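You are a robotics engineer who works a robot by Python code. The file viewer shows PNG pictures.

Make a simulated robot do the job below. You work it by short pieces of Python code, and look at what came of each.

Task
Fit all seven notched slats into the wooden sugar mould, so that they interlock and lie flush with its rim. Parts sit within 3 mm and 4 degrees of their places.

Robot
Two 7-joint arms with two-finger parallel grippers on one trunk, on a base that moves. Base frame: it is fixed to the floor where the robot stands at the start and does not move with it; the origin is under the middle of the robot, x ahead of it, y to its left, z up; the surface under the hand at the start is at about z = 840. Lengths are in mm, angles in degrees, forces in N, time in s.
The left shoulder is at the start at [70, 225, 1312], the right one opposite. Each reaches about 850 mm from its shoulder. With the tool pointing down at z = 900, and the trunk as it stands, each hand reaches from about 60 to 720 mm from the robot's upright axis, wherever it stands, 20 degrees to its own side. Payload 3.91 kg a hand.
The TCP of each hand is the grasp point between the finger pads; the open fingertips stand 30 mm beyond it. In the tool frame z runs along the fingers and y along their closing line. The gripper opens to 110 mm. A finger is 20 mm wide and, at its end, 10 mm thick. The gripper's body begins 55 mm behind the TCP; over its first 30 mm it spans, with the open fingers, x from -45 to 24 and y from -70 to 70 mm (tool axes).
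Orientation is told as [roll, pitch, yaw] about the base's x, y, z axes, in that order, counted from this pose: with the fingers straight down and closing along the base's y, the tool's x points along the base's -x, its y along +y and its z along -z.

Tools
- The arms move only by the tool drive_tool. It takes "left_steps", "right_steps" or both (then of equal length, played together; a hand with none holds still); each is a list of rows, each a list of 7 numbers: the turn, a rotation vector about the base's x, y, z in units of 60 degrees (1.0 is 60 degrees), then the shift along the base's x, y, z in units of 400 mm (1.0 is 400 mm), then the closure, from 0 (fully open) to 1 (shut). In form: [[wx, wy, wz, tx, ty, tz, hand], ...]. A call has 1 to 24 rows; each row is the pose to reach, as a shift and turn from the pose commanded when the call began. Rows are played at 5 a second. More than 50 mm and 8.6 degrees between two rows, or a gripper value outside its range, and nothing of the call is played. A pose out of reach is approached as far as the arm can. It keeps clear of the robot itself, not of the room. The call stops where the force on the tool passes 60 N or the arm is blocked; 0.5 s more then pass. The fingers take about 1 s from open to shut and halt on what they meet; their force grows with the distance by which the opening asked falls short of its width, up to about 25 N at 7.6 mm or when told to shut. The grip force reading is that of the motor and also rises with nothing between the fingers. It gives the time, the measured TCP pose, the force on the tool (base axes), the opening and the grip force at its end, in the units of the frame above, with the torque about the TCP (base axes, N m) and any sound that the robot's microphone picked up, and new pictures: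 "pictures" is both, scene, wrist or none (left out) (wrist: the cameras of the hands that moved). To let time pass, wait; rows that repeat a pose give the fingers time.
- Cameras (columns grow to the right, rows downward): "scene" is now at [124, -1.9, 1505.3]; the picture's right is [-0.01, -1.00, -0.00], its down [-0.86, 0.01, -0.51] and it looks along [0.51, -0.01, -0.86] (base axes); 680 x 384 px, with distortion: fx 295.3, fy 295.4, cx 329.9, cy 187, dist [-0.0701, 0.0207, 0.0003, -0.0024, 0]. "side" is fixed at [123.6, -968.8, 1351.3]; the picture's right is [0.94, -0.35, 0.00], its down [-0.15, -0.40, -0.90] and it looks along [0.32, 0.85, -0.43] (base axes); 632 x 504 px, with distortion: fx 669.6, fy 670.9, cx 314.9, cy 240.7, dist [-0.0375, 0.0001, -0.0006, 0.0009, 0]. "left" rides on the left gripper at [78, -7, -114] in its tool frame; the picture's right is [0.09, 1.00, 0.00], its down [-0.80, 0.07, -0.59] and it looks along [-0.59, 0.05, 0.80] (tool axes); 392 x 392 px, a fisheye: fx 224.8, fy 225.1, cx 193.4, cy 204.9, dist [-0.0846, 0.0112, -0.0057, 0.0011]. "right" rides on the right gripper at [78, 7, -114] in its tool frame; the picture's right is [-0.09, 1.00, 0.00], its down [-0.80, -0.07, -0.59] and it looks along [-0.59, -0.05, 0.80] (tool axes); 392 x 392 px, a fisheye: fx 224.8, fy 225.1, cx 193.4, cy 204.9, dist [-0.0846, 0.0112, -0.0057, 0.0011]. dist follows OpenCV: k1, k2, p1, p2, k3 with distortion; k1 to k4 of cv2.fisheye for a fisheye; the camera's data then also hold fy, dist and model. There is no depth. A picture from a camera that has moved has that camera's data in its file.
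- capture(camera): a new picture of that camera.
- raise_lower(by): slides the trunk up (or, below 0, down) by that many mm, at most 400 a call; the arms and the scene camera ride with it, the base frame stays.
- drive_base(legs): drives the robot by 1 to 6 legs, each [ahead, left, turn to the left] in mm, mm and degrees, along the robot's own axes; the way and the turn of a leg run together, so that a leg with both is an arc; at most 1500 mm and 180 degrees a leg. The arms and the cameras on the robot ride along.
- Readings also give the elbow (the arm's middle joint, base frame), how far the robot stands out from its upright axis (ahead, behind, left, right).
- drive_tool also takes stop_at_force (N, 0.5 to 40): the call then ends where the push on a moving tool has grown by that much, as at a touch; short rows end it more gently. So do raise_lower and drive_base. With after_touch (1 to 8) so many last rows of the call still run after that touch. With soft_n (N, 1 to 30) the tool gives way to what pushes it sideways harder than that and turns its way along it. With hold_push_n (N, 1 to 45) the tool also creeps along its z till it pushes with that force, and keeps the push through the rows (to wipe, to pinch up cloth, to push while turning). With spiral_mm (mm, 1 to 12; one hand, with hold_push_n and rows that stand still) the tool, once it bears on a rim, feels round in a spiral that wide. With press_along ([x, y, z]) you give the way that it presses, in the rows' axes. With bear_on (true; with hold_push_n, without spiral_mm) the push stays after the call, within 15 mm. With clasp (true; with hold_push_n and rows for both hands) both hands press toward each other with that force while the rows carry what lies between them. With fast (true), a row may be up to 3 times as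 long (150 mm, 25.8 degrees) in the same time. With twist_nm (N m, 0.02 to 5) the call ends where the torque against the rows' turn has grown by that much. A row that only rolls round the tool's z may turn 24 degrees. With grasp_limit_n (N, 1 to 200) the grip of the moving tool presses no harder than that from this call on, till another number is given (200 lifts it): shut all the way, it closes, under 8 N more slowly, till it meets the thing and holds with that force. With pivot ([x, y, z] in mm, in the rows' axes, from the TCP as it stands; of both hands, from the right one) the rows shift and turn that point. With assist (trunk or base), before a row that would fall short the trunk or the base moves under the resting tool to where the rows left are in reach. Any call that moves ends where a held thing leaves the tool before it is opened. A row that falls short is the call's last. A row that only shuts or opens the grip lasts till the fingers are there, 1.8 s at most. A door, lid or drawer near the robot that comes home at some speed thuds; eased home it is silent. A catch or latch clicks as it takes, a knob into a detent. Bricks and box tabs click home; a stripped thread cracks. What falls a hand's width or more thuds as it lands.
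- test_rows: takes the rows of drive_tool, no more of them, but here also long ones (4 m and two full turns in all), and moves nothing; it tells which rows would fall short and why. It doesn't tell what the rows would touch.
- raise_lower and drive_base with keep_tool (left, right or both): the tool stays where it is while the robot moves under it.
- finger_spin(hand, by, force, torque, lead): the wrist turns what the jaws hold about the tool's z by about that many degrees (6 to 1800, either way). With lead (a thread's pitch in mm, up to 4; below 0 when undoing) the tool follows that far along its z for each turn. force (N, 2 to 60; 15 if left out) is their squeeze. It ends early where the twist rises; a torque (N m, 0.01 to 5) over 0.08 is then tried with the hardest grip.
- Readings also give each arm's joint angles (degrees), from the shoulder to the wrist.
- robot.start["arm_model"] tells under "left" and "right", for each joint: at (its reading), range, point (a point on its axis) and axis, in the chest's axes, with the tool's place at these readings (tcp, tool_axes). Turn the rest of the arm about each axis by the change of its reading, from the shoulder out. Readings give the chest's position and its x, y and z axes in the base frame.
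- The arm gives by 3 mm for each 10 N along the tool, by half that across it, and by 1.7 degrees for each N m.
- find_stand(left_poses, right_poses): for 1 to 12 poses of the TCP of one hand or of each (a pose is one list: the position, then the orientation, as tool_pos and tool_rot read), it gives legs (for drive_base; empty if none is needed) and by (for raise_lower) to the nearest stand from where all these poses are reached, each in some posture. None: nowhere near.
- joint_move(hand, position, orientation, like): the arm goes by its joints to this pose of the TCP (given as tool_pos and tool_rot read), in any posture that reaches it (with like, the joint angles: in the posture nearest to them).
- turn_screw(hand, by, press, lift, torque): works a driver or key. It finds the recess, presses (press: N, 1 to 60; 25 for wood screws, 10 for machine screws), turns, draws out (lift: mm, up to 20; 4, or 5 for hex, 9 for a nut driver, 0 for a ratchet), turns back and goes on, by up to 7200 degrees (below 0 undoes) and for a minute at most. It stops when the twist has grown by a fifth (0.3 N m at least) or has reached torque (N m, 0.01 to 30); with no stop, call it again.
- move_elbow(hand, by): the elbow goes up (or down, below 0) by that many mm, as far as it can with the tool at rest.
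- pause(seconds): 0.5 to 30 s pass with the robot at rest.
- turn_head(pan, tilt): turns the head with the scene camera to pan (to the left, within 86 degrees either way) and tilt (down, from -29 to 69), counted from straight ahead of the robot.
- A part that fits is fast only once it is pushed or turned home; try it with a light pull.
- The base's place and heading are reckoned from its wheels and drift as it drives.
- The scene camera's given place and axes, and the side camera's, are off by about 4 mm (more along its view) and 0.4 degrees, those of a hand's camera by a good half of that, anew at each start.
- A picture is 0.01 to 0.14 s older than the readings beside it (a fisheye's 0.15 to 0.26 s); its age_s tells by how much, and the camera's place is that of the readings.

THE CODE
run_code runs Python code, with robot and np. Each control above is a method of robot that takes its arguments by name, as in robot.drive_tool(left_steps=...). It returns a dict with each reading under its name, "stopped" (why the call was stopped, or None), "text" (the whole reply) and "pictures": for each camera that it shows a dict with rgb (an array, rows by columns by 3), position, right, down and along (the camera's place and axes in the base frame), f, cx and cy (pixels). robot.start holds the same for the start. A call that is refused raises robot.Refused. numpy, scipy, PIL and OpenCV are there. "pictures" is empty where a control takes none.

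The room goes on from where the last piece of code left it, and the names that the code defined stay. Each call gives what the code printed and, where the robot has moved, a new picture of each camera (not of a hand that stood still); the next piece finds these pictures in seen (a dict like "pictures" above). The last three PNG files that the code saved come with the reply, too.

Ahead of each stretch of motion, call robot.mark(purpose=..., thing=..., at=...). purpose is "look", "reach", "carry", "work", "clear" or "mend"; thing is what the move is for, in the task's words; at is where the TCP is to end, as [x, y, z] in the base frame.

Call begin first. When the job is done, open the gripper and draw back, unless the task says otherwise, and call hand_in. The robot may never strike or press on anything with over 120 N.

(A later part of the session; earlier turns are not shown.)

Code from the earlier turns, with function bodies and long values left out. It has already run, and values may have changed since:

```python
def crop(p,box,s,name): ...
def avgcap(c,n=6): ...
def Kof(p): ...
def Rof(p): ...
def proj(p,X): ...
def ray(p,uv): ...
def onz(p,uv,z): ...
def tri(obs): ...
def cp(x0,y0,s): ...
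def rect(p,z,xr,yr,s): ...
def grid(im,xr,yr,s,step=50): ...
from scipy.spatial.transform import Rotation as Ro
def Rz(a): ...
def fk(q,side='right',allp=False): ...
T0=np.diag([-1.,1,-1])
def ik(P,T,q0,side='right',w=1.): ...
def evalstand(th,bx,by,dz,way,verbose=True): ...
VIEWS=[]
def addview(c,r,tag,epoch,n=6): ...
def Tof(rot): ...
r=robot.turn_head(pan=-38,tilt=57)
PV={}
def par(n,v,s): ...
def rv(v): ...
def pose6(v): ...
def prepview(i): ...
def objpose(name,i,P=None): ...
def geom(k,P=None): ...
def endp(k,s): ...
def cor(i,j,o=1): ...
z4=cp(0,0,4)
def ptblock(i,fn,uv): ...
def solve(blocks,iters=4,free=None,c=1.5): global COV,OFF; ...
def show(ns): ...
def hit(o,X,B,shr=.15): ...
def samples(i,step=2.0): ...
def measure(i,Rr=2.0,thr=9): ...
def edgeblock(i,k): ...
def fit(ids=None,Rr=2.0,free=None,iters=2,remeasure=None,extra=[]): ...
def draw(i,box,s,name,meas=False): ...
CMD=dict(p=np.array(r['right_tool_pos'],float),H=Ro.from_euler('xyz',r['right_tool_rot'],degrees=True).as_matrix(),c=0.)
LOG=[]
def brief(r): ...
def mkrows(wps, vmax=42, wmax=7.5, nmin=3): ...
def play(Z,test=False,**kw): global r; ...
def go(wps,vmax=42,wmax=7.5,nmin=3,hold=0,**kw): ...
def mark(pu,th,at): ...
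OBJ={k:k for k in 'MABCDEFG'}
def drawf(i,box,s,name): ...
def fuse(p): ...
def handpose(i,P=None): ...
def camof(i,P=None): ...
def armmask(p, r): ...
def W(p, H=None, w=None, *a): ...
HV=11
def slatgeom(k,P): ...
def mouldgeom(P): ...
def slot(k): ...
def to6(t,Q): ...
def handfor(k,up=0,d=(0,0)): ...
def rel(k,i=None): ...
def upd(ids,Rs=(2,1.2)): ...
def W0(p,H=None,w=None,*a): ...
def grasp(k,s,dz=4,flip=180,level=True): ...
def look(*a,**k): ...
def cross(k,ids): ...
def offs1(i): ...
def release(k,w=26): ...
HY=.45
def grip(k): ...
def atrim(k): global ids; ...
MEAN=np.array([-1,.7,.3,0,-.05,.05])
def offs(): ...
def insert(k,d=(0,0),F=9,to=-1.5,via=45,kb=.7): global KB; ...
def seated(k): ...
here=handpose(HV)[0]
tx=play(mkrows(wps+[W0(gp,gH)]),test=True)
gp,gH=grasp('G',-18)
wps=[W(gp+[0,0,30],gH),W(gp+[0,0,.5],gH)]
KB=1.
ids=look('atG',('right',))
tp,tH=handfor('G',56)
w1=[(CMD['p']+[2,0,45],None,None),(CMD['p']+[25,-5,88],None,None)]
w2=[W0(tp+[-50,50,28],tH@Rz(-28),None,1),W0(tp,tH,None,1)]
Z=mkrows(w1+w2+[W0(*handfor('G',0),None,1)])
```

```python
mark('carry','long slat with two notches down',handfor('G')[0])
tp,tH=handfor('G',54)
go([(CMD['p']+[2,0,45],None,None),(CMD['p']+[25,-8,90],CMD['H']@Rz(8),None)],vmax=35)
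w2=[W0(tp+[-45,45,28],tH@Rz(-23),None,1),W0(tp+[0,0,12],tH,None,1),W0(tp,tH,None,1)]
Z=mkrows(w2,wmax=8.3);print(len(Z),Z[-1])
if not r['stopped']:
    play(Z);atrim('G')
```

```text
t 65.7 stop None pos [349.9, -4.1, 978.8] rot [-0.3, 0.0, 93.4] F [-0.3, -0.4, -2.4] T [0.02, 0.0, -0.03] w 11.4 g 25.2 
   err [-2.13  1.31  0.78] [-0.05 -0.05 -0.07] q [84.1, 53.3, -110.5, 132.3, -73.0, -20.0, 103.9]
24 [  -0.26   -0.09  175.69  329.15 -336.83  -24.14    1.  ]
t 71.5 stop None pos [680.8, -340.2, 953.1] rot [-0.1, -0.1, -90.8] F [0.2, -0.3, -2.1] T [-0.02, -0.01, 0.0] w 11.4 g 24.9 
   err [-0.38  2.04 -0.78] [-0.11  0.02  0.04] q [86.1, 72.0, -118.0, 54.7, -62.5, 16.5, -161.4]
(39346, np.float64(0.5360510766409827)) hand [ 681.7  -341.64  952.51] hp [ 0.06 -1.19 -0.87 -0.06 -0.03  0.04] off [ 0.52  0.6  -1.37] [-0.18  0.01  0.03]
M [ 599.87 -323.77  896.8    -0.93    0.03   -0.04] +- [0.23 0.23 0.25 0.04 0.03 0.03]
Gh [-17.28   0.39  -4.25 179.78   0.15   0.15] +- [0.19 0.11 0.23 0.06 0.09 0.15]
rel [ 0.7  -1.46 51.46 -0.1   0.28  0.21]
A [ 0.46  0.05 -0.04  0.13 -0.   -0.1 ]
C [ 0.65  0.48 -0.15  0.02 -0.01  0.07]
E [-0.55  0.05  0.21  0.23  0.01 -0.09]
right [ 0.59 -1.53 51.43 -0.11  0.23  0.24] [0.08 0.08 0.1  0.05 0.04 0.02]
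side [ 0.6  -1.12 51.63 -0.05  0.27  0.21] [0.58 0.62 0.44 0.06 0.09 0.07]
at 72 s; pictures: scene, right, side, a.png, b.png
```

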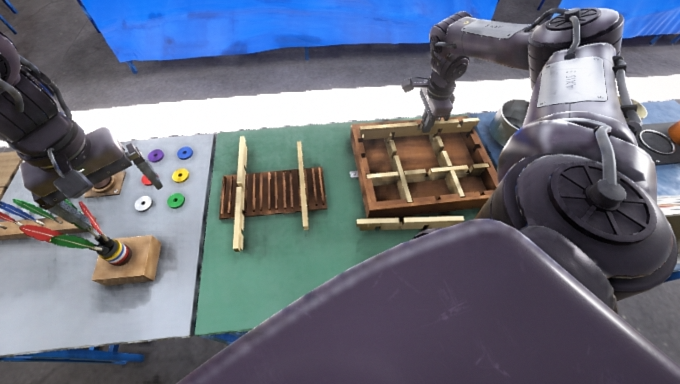

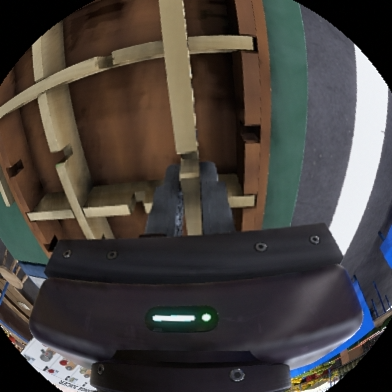

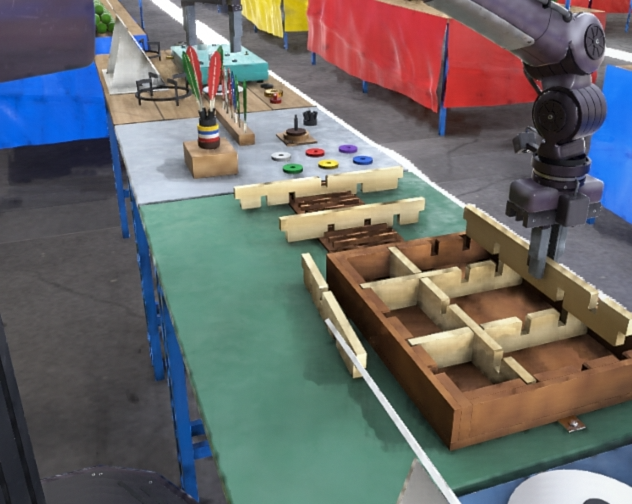

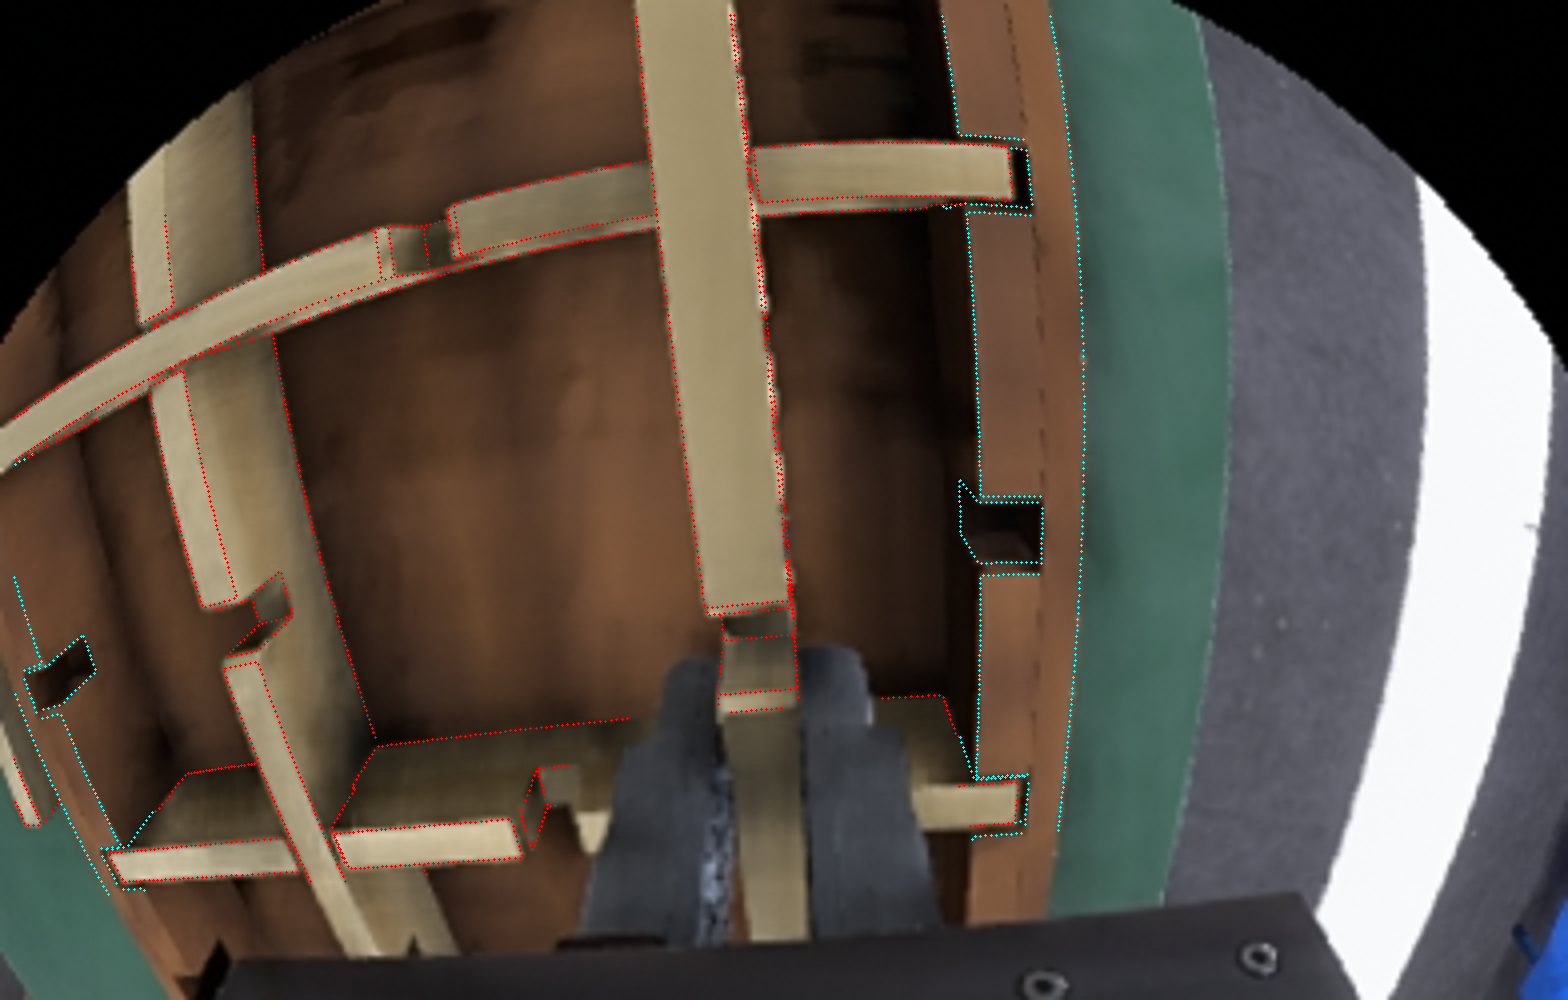

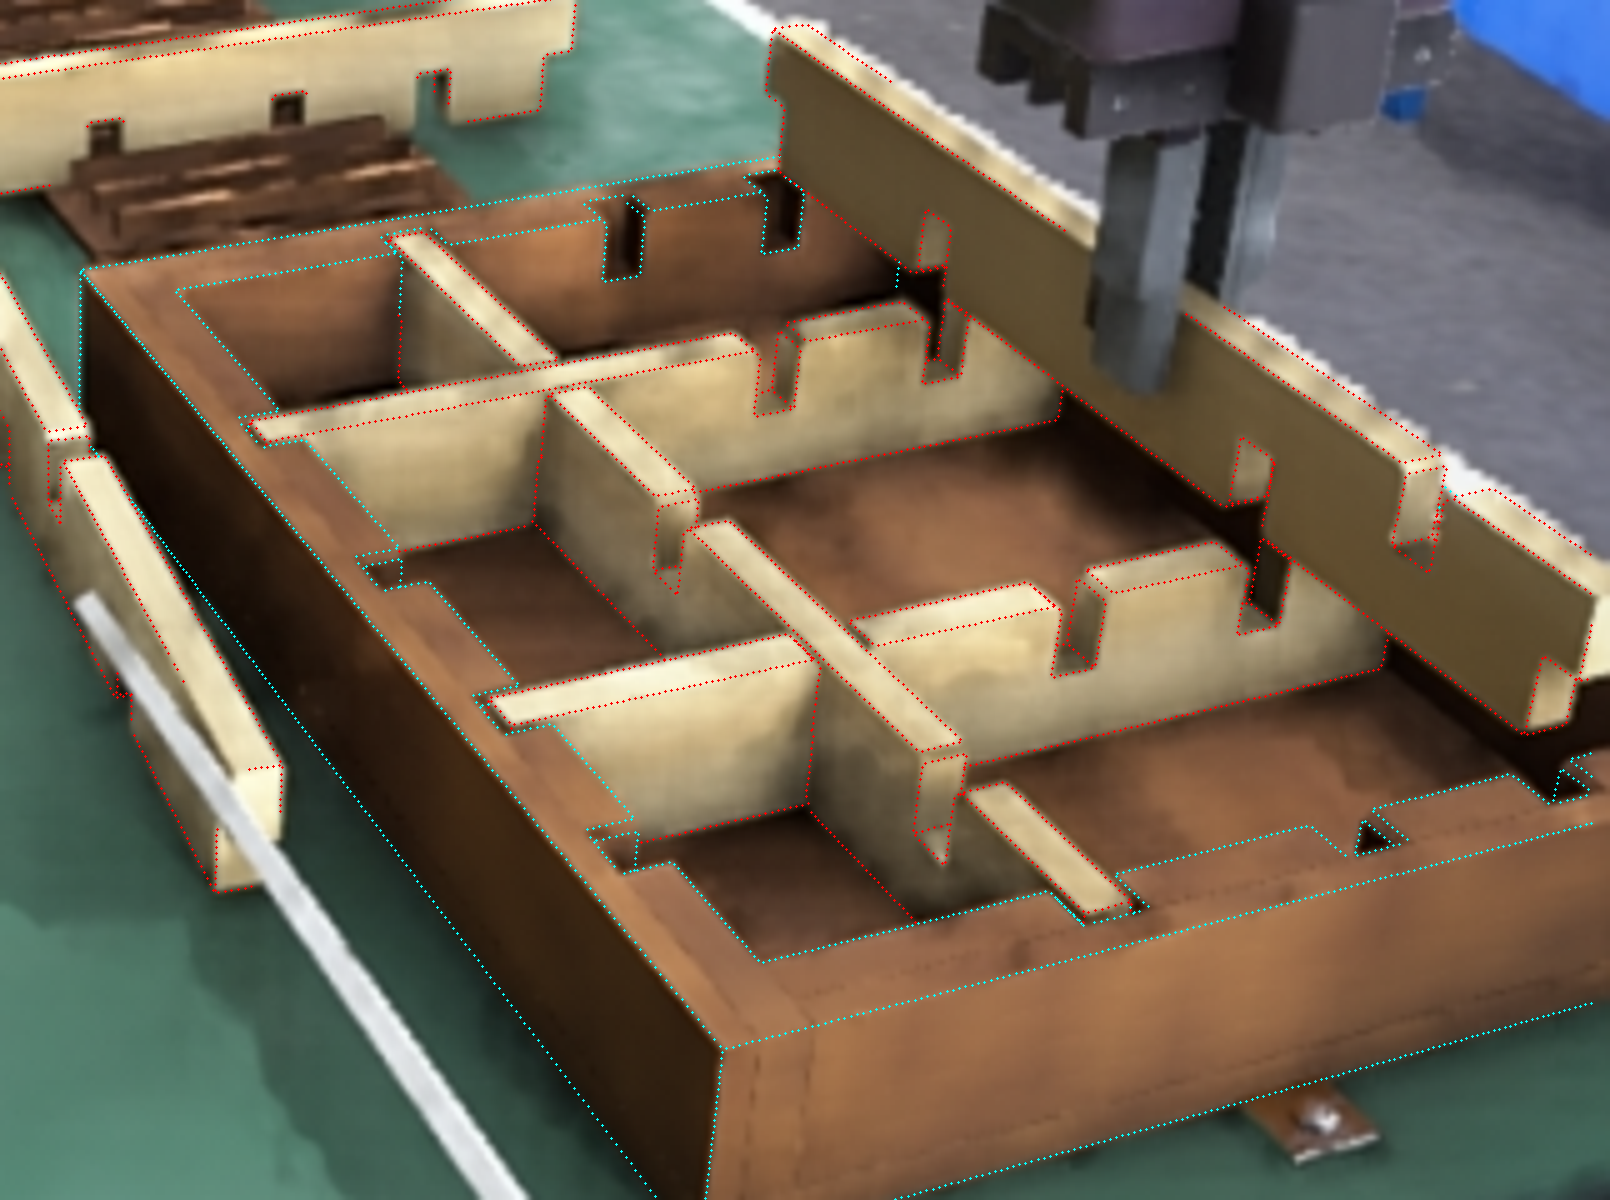

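```python
ids=insert('G',(.25,0),to=-2)
```

```text
t 74.7 stop None pos [680.3, -342.2, 901.2] rot [0.3, 0.1, -90.8] F [1.6, 0.7, 1.4] T [-0.19, -0.01, -0.01] w 11.4 g 24.9 
   err [-0.1   0.8   1.36] [-0.13 -0.19 -0.05] q [76.0, 67.4, -117.8, 49.1, -53.2, 20.8, -158.4]
(41766, np.float64(0.5318227867437249)) hand [ 679.6  -343.09  902.24] hp [-0.33 -0.23  0.6   0.13  0.13  0.07] off [-0.8 -0.1  2.4] [ 0.03 -0.05 -0.02]
rel [-1.31  0.76  0.33 -0.01 -0.11 -0.08] slip [ 0.58 -0.12 -1.01  0.04  0.06 -0.05]
at 75 s; pictures: scene, right, side, b.png
```

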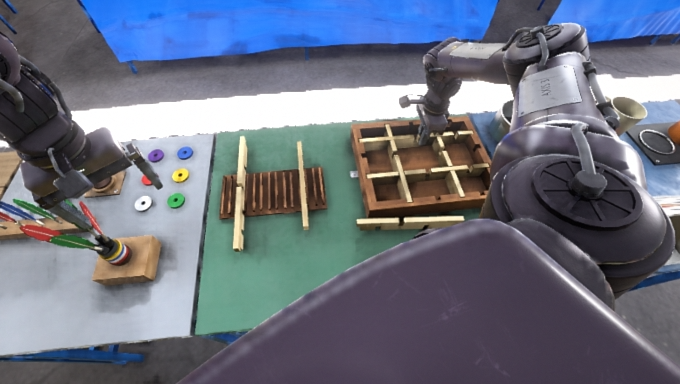

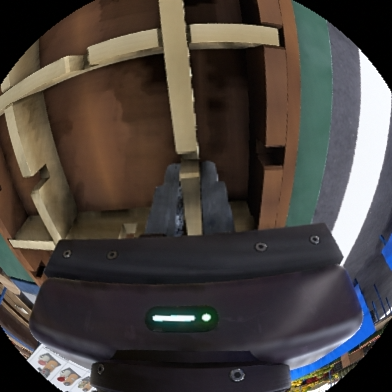

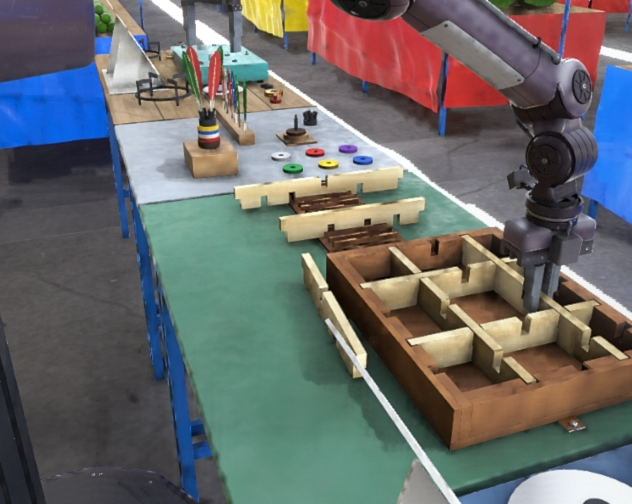

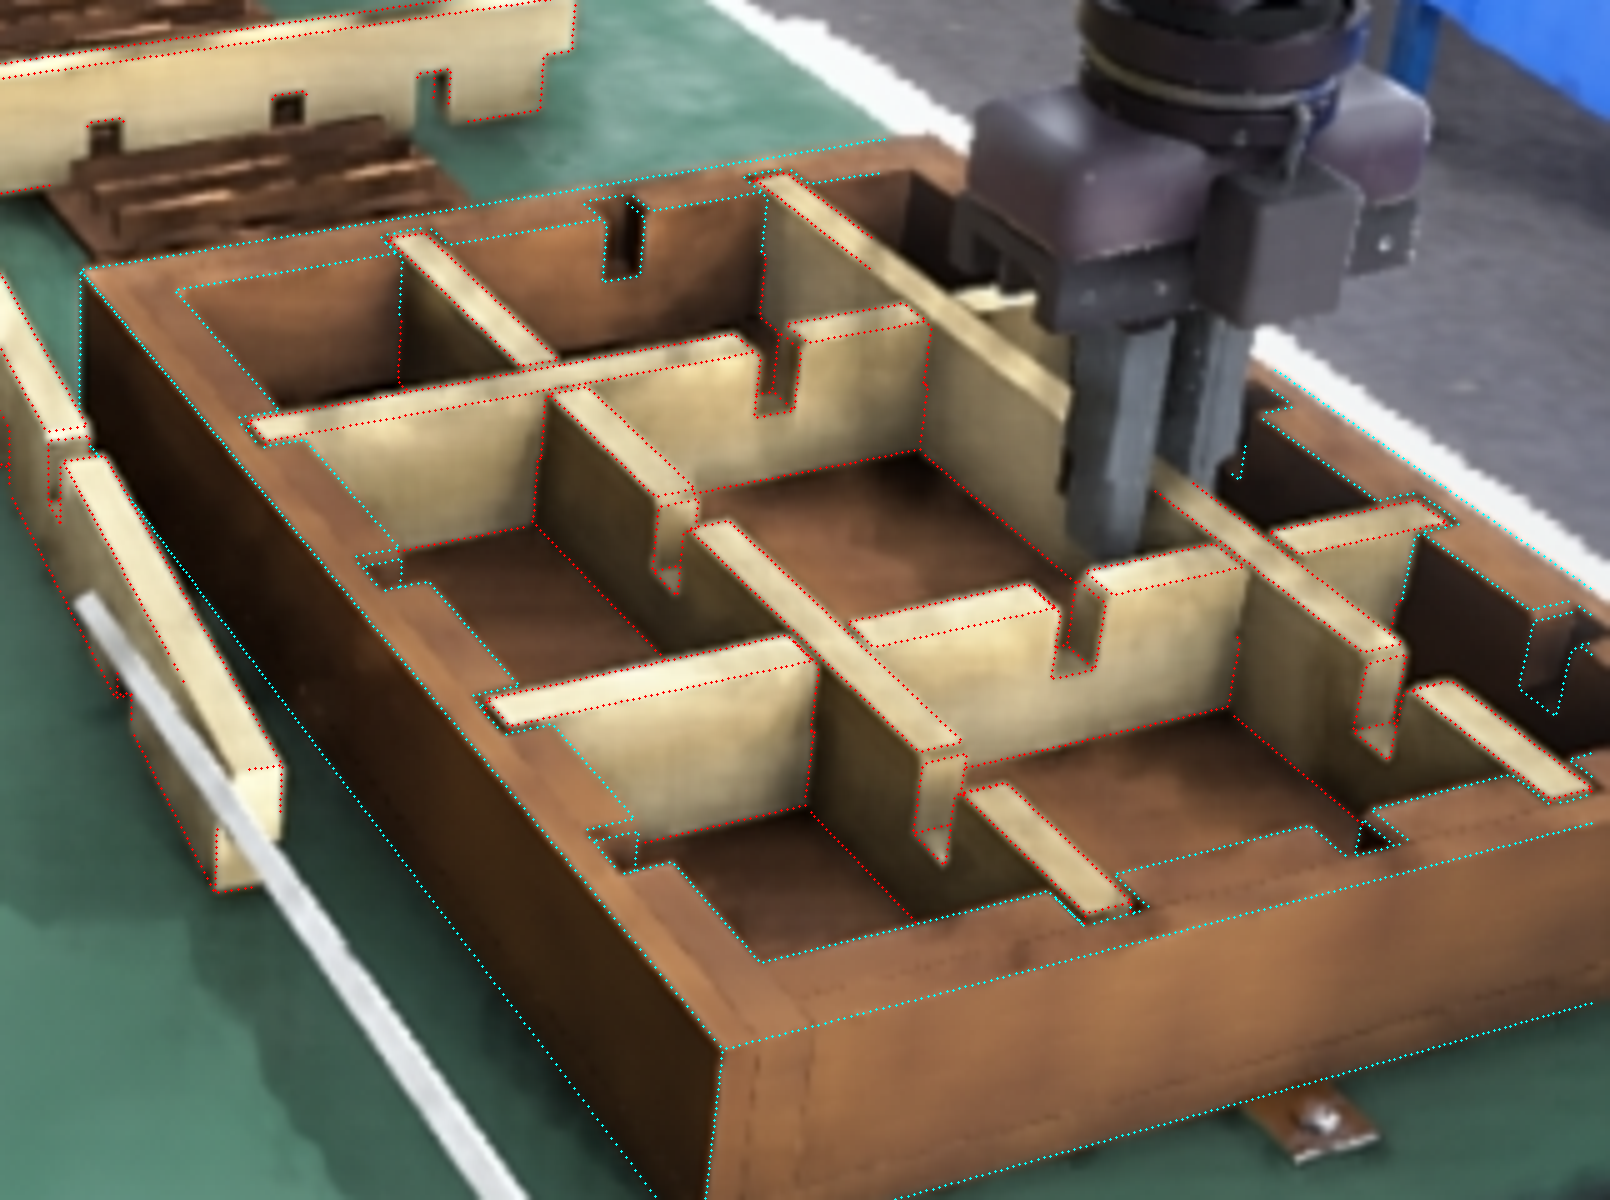

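```python
here=handpose(HV)[0]
mark('clear','long slat with two notches down',here+[0,0,45])
release('G',22)
gp,gH=grasp('F',-2)
wps=[(CMD['p']+[0,0,45],None,None),W0(here+[-35,15,68]),W0(gp+[25,-10,75],gH),W0(gp+[0,0,52],gH)]
tx=play(mkrows(wps+[W0(gp,gH)]),test=True);print(tx)
if 'every row' in tx:
    mark('reach','short slat in front of the mould',gp)
    go(wps)
    ids=look('preF');upd(ids,(3,2,1.2));show(['F','M'])
    for j in 'ACEG': print(j,rel(j))
    draw(ids[0],(0,0,392,250),4,'a.png')
```

```text
t 75.5 stop None pos [678.6, -343.7, 898.9] rot [0.2, 0.2, -90.8] F [0.1, -0.3, -0.2] T [0.01, -0.02, -0.01] w 22.4 g 0.1 
   err [-1.8  -0.7  -0.94] [-0.03 -0.09 -0.05] q [75.8, 67.3, -117.8, 49.1, -53.0, 20.9, -158.3]
every row is in reach
t 78.8 stop None pos [421.9, -235.6, 939.7] rot [0.0, 0.1, -95.5] F [0.5, 0.9, 0.4] T [0.06, -0.01, -0.02] w 22.4 g 0.1 
   err [ 1.13  1.16 -0.94] [ 0.1  -0.06  0.1 ] q [91.1, 105.2, -124.9, 123.1, -60.6, -17.9, -130.7]
(44183, np.float64(0.5295212557057181)) hand [ 420.79 -234.68  940.  ] hp [-1.43  0.68  0.47  0.03  0.06  0.07] off [ 0.01  2.08 -0.64] [ 0.2  -0.01  0.12]
F [ 420.47 -234.15  884.93   84.35    0.06   -0.03] +- [0.21 0.22 0.24 0.04 0.04 0.06]
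M [ 599.99 -323.74  896.89   -0.92    0.01   -0.04] +- [0.19 0.19 0.22 0.04 0.03 0.03]
A [ 0.75 -0.15 -0.3   0.2  -0.05  0.06]
C [ 0.03  0.07 -0.23 -0.24 -0.07 -0.06]
E [-0.45  0.11 -0.1  -0.12  0.01 -0.01]
G [-0.53  0.02 -0.27  0.06 -0.12 -0.15]
at 79 s; pictures: scene, right, side, a.png
```

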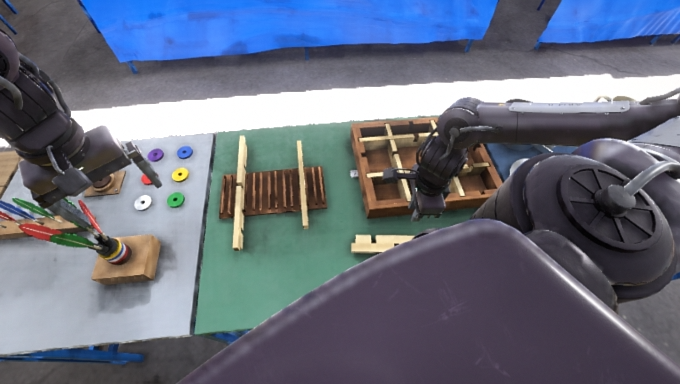

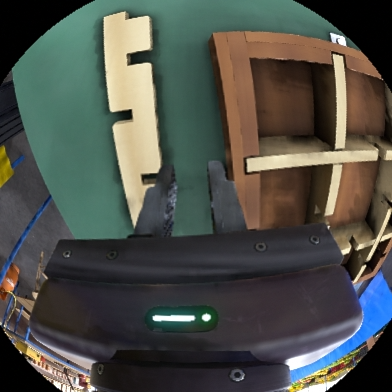

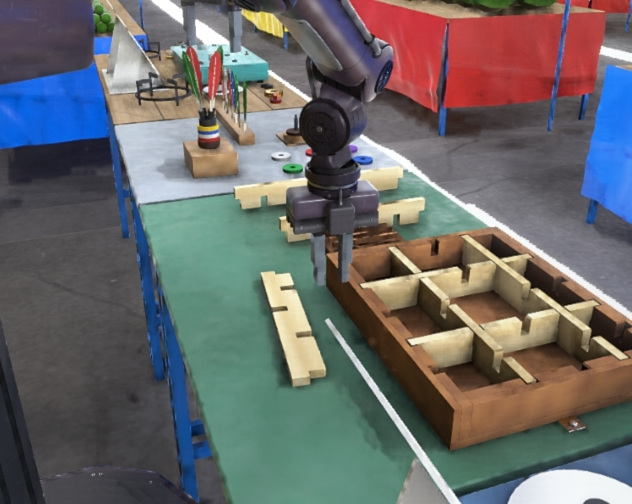

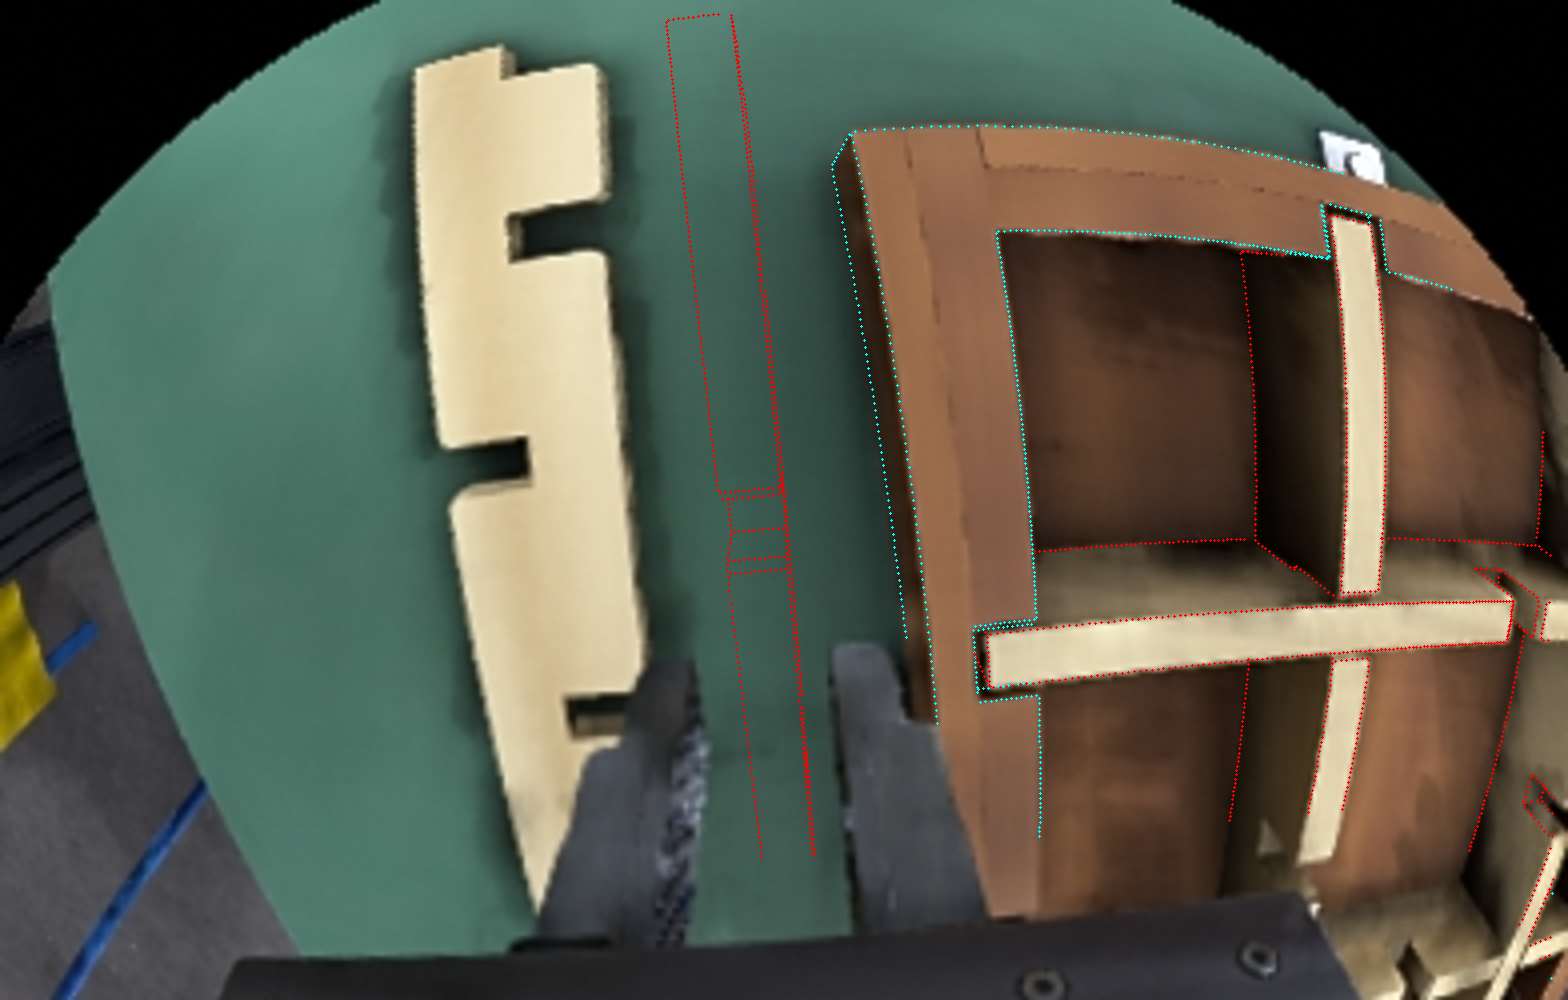

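```python
for c_,r_ in LOG[-2:]: print(r_['text'],'\n---')
par('Ff',[364,-228,847.3,84.4,0,-90],[20,20,2,5,.3,.3]);OBJ['F']='Ff'
for i in ids: VIEWS[i]['objs']['F']='Ff'
Le=PV['ab'][0]+PV['ear'][0];Lb=PV['ab'][0]+PV['ear'][1];Hs=PV['H'][0]
pp=lambda x:(lambda P:('Ff',np.array(x,float)))
bl=[ptblock(ids[0],pp([Le,-6,0]),z4(414,70)),ptblock(ids[0],pp([Lb,-6,-Hs]),z4(594,63)),ptblock(ids[0],pp([30.6,-6,-Hs/2]),z4(526,436)),ptblock(ids[0],pp([-39.1,-6,-Hs/2]),z4(565,699))]
print(solve(bl,6,free=['Ff'],c=20));show(['Ff'])
upd(ids);show(['Ff'])
draw(ids[0],(0,0,392,250),4,'a.png');draw(ids[1],(220,200,520,440),5,'b.png')
```

```text
time: 75.5
left_tool_pos: [400.0, 320.1, 1158.5]
left_tool_rot: [0.1, 0.1, 30.5]
left_force: [-0.1, 0.7, -0.2]
left_mean force: [-0.32, 0.23, -0.15]
left_wrist_torque: [-0.01, 0.02, 0.01]
left_width: 110.0
left_finger_force: 0.0
left_joint angles: [109.3, 21.2, -104.0, 89.2, -83.4, 17.9, 156.9]
left_elbow: [135.7, 445.9, 1444.3]
right_tool_pos: [678.6, -343.7, 898.9]
right_tool_rot: [0.2, 0.2, -90.8]
right_force: [0.1, -0.3, -0.2]
right_mean force: [1.31, 0.02, 1.81]
right_wrist_torque: [0.01, -0.02, -0.01]
right_width: 22.4
right_finger_force: 0.1
right_joint angles: [75.8, 67.3, -117.8, 49.1, -53.0, 20.9, -158.3]
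right_elbow: [423.3, -325.1, 1311.9]
right joints allow a turn about the tool's z of: [360.0, -20.0]
trunk travel left (down, up): [-848.0, 92.0]
robot x, y, heading: [-2.8, -1.2, 30.9]
stands out: [556.0, 265.0, 383.0, 691.0]
chest position: [7.0, 1.0, 1355.8]
chest axes: [[0.8604, 0.5095, -0.0042], [-0.5095, 0.8604, 0.0023], [0.0048, 0.0001, 1.0]]
head pan, tilt: [-38.1, 57.0] 
---
time: 78.8
left_tool_pos: [399.8, 320.5, 1158.6]
left_tool_rot: [0.1, 0.1, 30.5]
left_force: [-0.4, -0.5, -0.3]
left_wrist_torque: [-0.03, 0.02, -0.01]
left_width: 110.0
left_finger_force: 0.0
left_joint angles: [109.5, 20.9, -103.9, 88.8, -83.7, 18.2, 156.6]
left_elbow: [138.1, 444.6, 1443.7]
right_tool_pos: [421.9, -235.6, 939.7]
right_tool_rot: [0.0, 0.1, -95.5]
right_force: [0.5, 0.9, 0.4]
right_wrist_torque: [0.06, -0.01, -0.02]
right_width: 22.4
right_finger_force: 0.1
right_joint angles: [91.1, 105.2, -124.9, 123.1, -60.6, -17.9, -130.7]
right_elbow: [270.7, -441.3, 1337.6]
right joints allow a turn about the tool's z of: [310.0, -40.0]
trunk travel left (down, up): [-848.0, 92.0]
robot x, y, heading: [-2.8, -1.2, 30.9]
stands out: [556.0, 265.0, 383.0, 589.0]
chest position: [5.2, 0.2, 1352.1]
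chest axes: [[0.8604, 0.5097, -0.0032], [-0.5097, 0.8604, 0.0017], [0.0036, 0.0002, 1.0]]
head pan, tilt: [-38.1, 57.0] 
---
(8, np.float64(0.3273263493437734))
Ff [ 347.83 -211.73  847.58   81.8     0.07  -90.02] +- [0.47 0.37 0.91 0.25 0.29 0.3 ]
(44568, np.float64(0.5306726659680326)) hand [ 420.84 -234.74  939.88] hp [-1.38  0.61  0.35  0.03  0.04  0.09] off [ 0.07  2.02 -0.75] [ 0.2  -0.03  0.15]
Ff [ 347.74 -211.4   847.12   81.58   -0.06  -89.78] +- [0.26 0.27 0.29 0.06 0.06 0.22]
at 79 s; pictures: a.png, b.png
```

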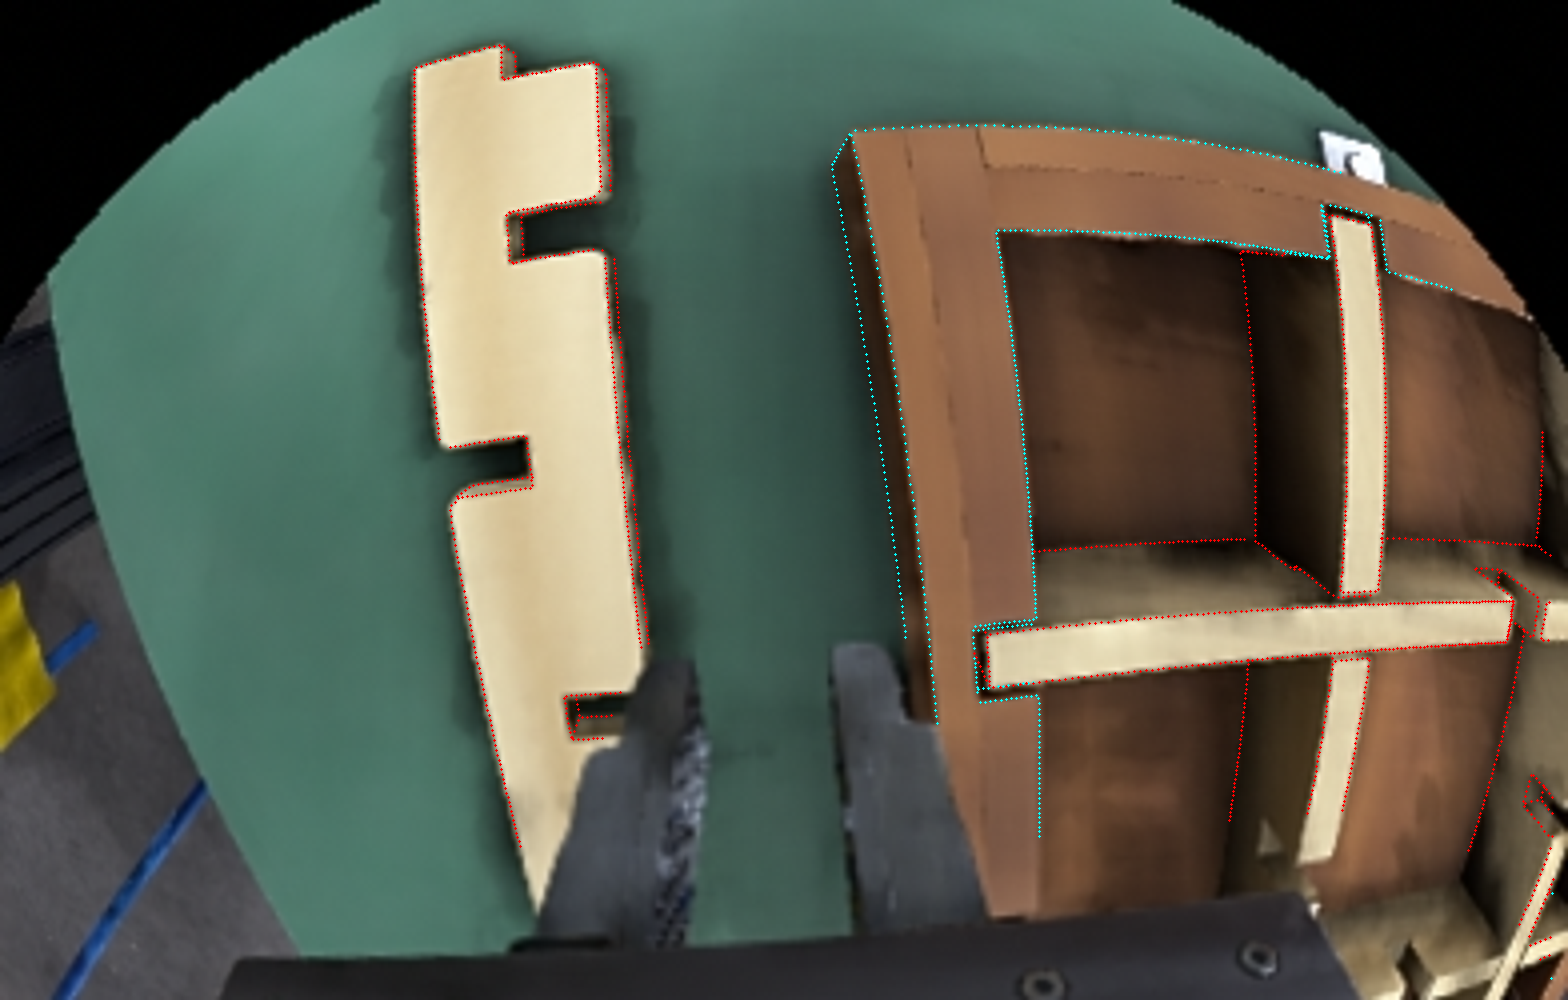

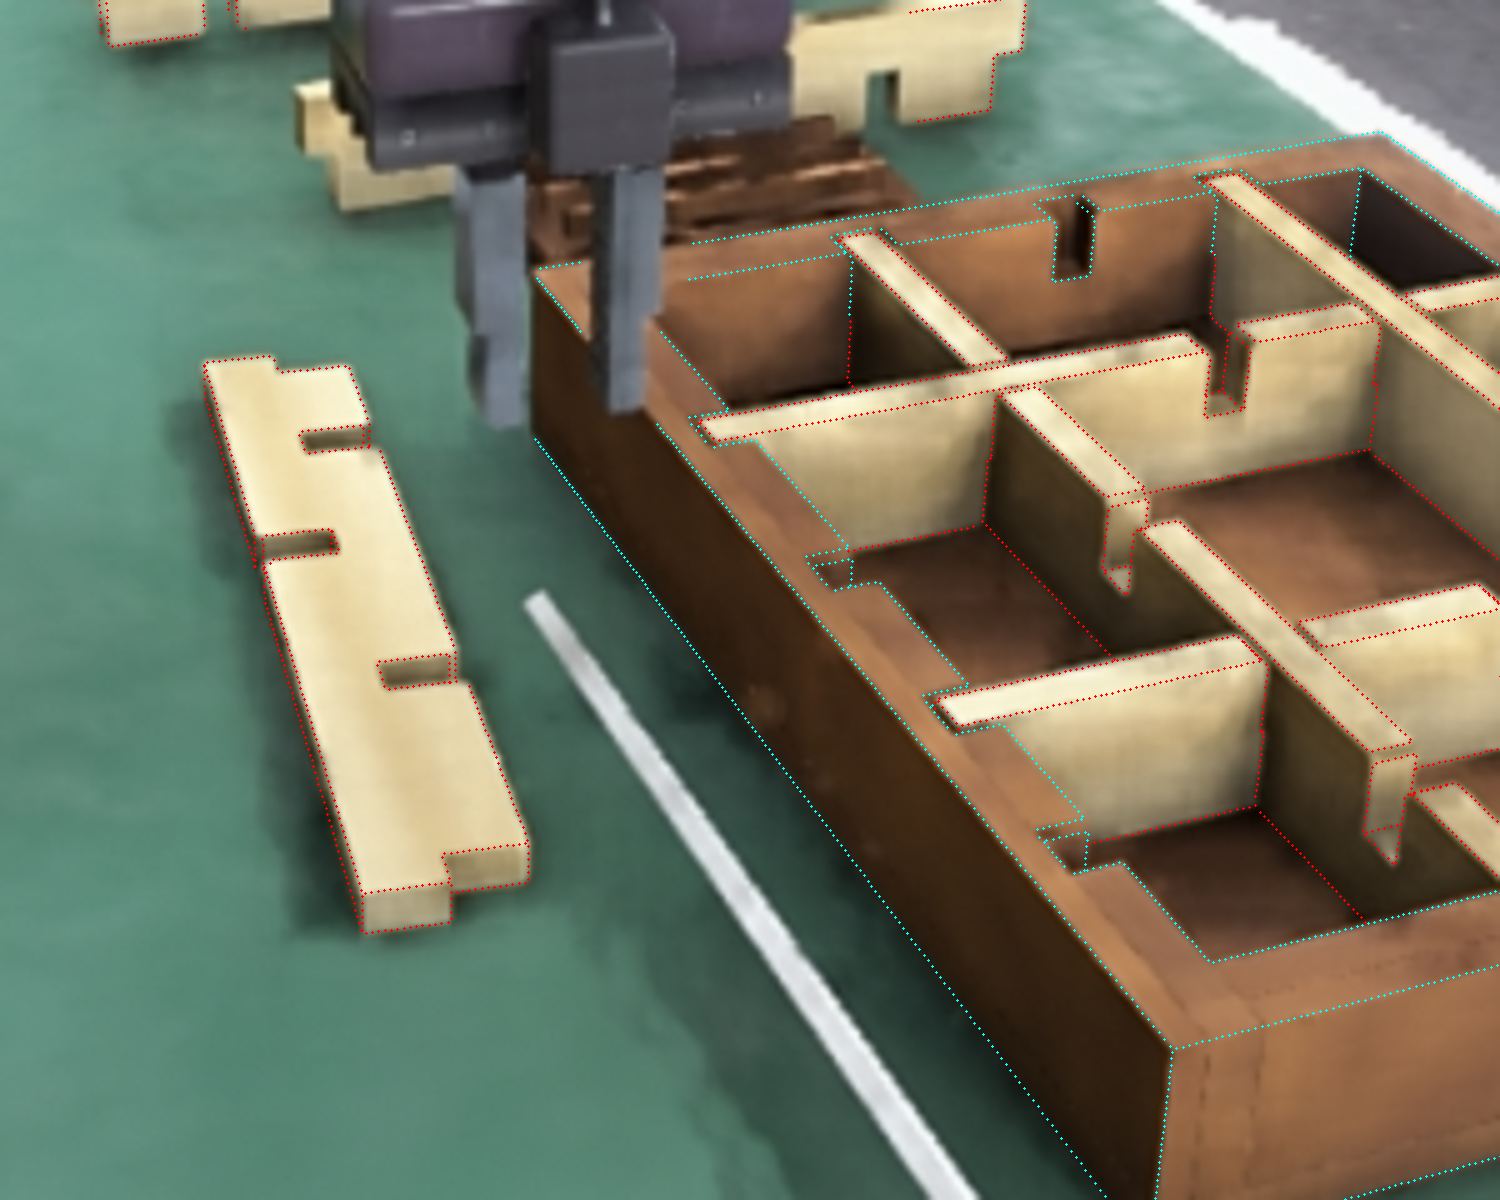

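```python
# fingertip length in my fitted hand frame, from an earlier side picture
c14=camof(14);o,Hh=handpose(13);T=Hh@T0;f4=cp(300,130,4)
for uv in (f4(878,546),f4(925,537)):
    d=T.T@ray(c14,uv)[0];c=T.T@(c14['position']-o)
    print([c+d*((y-c[1])/d[1]) for y in (12,14,16)])
Cx=np.array(r['chest axes']).T;Co=np.array(r['chest position'])
ql=np.array(r['left_joint angles']);Tl=Tof(r['left_tool_rot']);pl=np.array(r['left_tool_pos'])
def plan(cen,psi):
    s=Rz(psi)[:,0];up=Rz(psi)[:,1]
    T1=np.c_[up,np.cross(-s,up),-s];T2=rv(s*90)@T1
    return s,T1,T2
for cen,psi in (([480,-40,1000],120),([460,-40,1000],105),([500,-40,1010],135)):
    cen=np.array(cen,float);s,T1,T2=plan(cen,psi);print(cen,psi,T2[:,0])
    q=ql.copy();v=Ro.from_matrix(T1@Tl.T).as_rotvec(degrees=True)
    path=[(pl+(cen+185*s-pl)*f,rv(v*f)@Tl) for f in (.25,.5,.75,1)]+[(cen+121*s,rv(s*a)@T1) for a in(0,45,90)]
    for P_,T_ in path:
        q,e=ik(Cx.T@(P_-Co),Cx.T@T_,q,'left');pts=fk(q,'left',True)[2]
        print('  ',np.round(q),round(e,1),np.round(Co+Cx@pts[3]),np.round(Co+Cx@pts[5]))
    rows=[[*(Ro.from_matrix(T_@Tl.T).as_rotvec(degrees=True)/60),*((P_-pl)/400),.6] for P_,T_ in path]
    print(robot.test_rows(left_steps=rows)['text'])
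```

```text
[array([-5.48, 12.  , 30.49]), array([-7.08, 14.  , 29.22]), array([-8.67, 16.  , 27.94])]
[array([11.05, 12.  , 30.52]), array([ 9.39, 14.  , 29.24]), array([ 7.74, 16.  , 27.97])]
[ 480.  -40. 1000.] 120 [0. 0. 1.]
   [ 109.   32. -113.  102.  -52.   20.  165.] 0.0 [  90.  479. 1431.] [ 361.  333. 1295.]
   [  86.   43. -101.  107.  -37.   14.  156.] 0.0 [  49.  509. 1333.] [ 326.  337. 1214.]
   [ 61.  44. -93. 103. -19.  18. 142.] 0.0 [  19.  497. 1242.] [ 303.  322. 1112.]
   [ 41.  35. -86.  90.  -4.  36. 130.] 0.0 [  12.  447. 1158.] [ 293.  285. 1000.]
   [ 40.  25. -86.  84.  -5.  31. 129.] 0.0 [  48.  413. 1139.] [ 325.  229. 1000.]
   [ 40.  25. -85.  84.  -6.  31. 174.] 0.0 [  47.  412. 1138.] [ 325.  229. 1000.]
   [ 39.  25. -84.  84.  -7.  31. 218.] 0.0 [  46.  412. 1137.] [ 325.  229. 1000.]
every row is in reach
[ 460.  -40. 1000.] 105 [-0. -0.  1.]
   [ 109.   30. -114.   97.  -53.   26.  161.] 0.0 [ 100.  473. 1434.] [ 377.  343. 1295.]
   [  89.   38. -103.   98.  -40.   26.  151.] 0.0 [  74.  499. 1343.] [ 361.  356. 1214.]
   [ 68.  37. -95.  90. -27.  35. 139.] 0.0 [  62.  487. 1256.] [ 356.  352. 1112.]
   [ 51.  26. -89.  72. -19.  55. 127.] 0.0 [  74.  435. 1177.] [ 363.  322. 1000.]
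   [ 50.  19. -89.  71. -17.  49. 128.] 0.0 [  97.  407. 1164.] [ 380.  260. 1000.]
   [ 50.  19. -89.  71. -17.  49. 174.] 0.0 [  97.  407. 1165.] [ 380.  260. 1000.]
   [ 50.  19. -89.  71. -17.  49. 219.] 0.0 [  97.  407. 1165.] [ 380.  260. 1000.]
every row is in reach
[ 500.  -40. 1010.] 135 [0. 0. 1.]
   [ 109.   33. -112.  106.  -52.   15.  170.] 0.0 [  84.  482. 1432.] [ 346.  319. 1297.]
   [ 84.  45. -99. 115. -36.   1. 161.] 0.0 [  35.  513. 1325.] [ 297.  308. 1219.]
   [ 55.  47. -92. 115. -10.   0. 142.] 0.0 [  -5.  497. 1229.] [ 258.  278. 1120.]
   [ 32.  37. -88. 102.  11.  17. 127.] 0.0 [ -23.  439. 1141.] [ 235.  225. 1010.]
   [ 33.  26. -86.  94.   9.  14. 127.] 0.0 [  18.  402. 1119.] [ 280.  180. 1010.]
   [ 32.  26. -85.  94.   7.  14. 171.] 0.0 [  16.  400. 1116.] [ 280.  180. 1010.]
   [ 31.  26. -84.  94.   7.  14. 215.] 0.0 [  14.  398. 1115.] [ 280.  180. 1010.]
every row is in reach
at 79 s; pictures: scene, side
```

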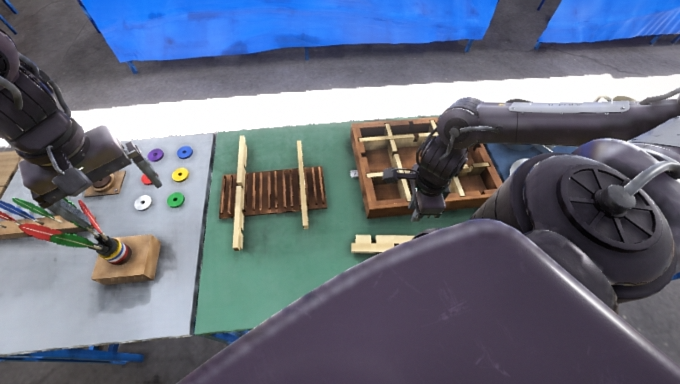

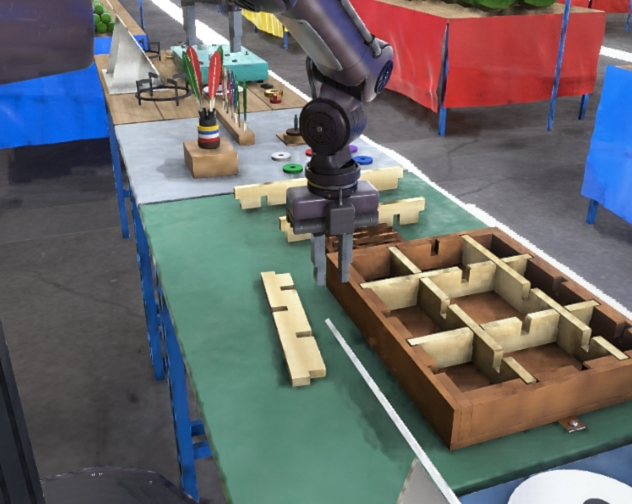

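```python
def flatgrasp():
    t,Q=pose6(PV['Ff']);Hh=Rz(PV['Ff'][3]+180.15);p=t+Q@[-6,0,-Hs/2]-Hh@[0,HY,0];p[2]=PV['Ff'][2]-6+30+1.8
    return p,Hh
gp,gH=flatgrasp();print(gp)
wps=[W0(gp+[8,-3,52],gH,64),W0(gp+[0,0,25],gH,64)]
tx=play(mkrows(wps+[W0(gp,gH)]),test=True);print(tx)
if 'every row' in tx:
    mark('mend','short slat that tipped over',gp)
    go(wps,vmax=25)
    ids=look('preFf',('right','side'));upd(ids,(3,2,1.2));show(['Ff'])
    draw(ids[0],(0,0,392,250),4,'a.png')
```

```text
[ 367.99 -220.46  872.92]
every row is in reach
t 80.5 stop None pos [367.8, -221.4, 898.5] rot [-0.3, 0.2, -98.3] F [-0.5, 0.1, 0.2] T [-0.01, -0.01, -0.01] w 63.6 g 0.1 
   err [-1.19 -0.24  0.88] [0.24 0.22 0.02] q [71.5, 99.5, -122.8, 126.0, -43.4, -24.2, -126.2]
(46684, np.float64(0.5282588069958108)) hand [ 369.08 -222.14  897.25] hp [ 1.17 -0.26 -1.11 -0.02 -0.   -0.03] off [ 0.09 -0.97 -0.37] [0.25 0.19 0.04]
Ff [ 347.72 -211.41  847.2    81.58   -0.06  -89.7 ] +- [0.25 0.24 0.27 0.05 0.05 0.19]
at 80 s; pictures: scene, right, side, a.png
```

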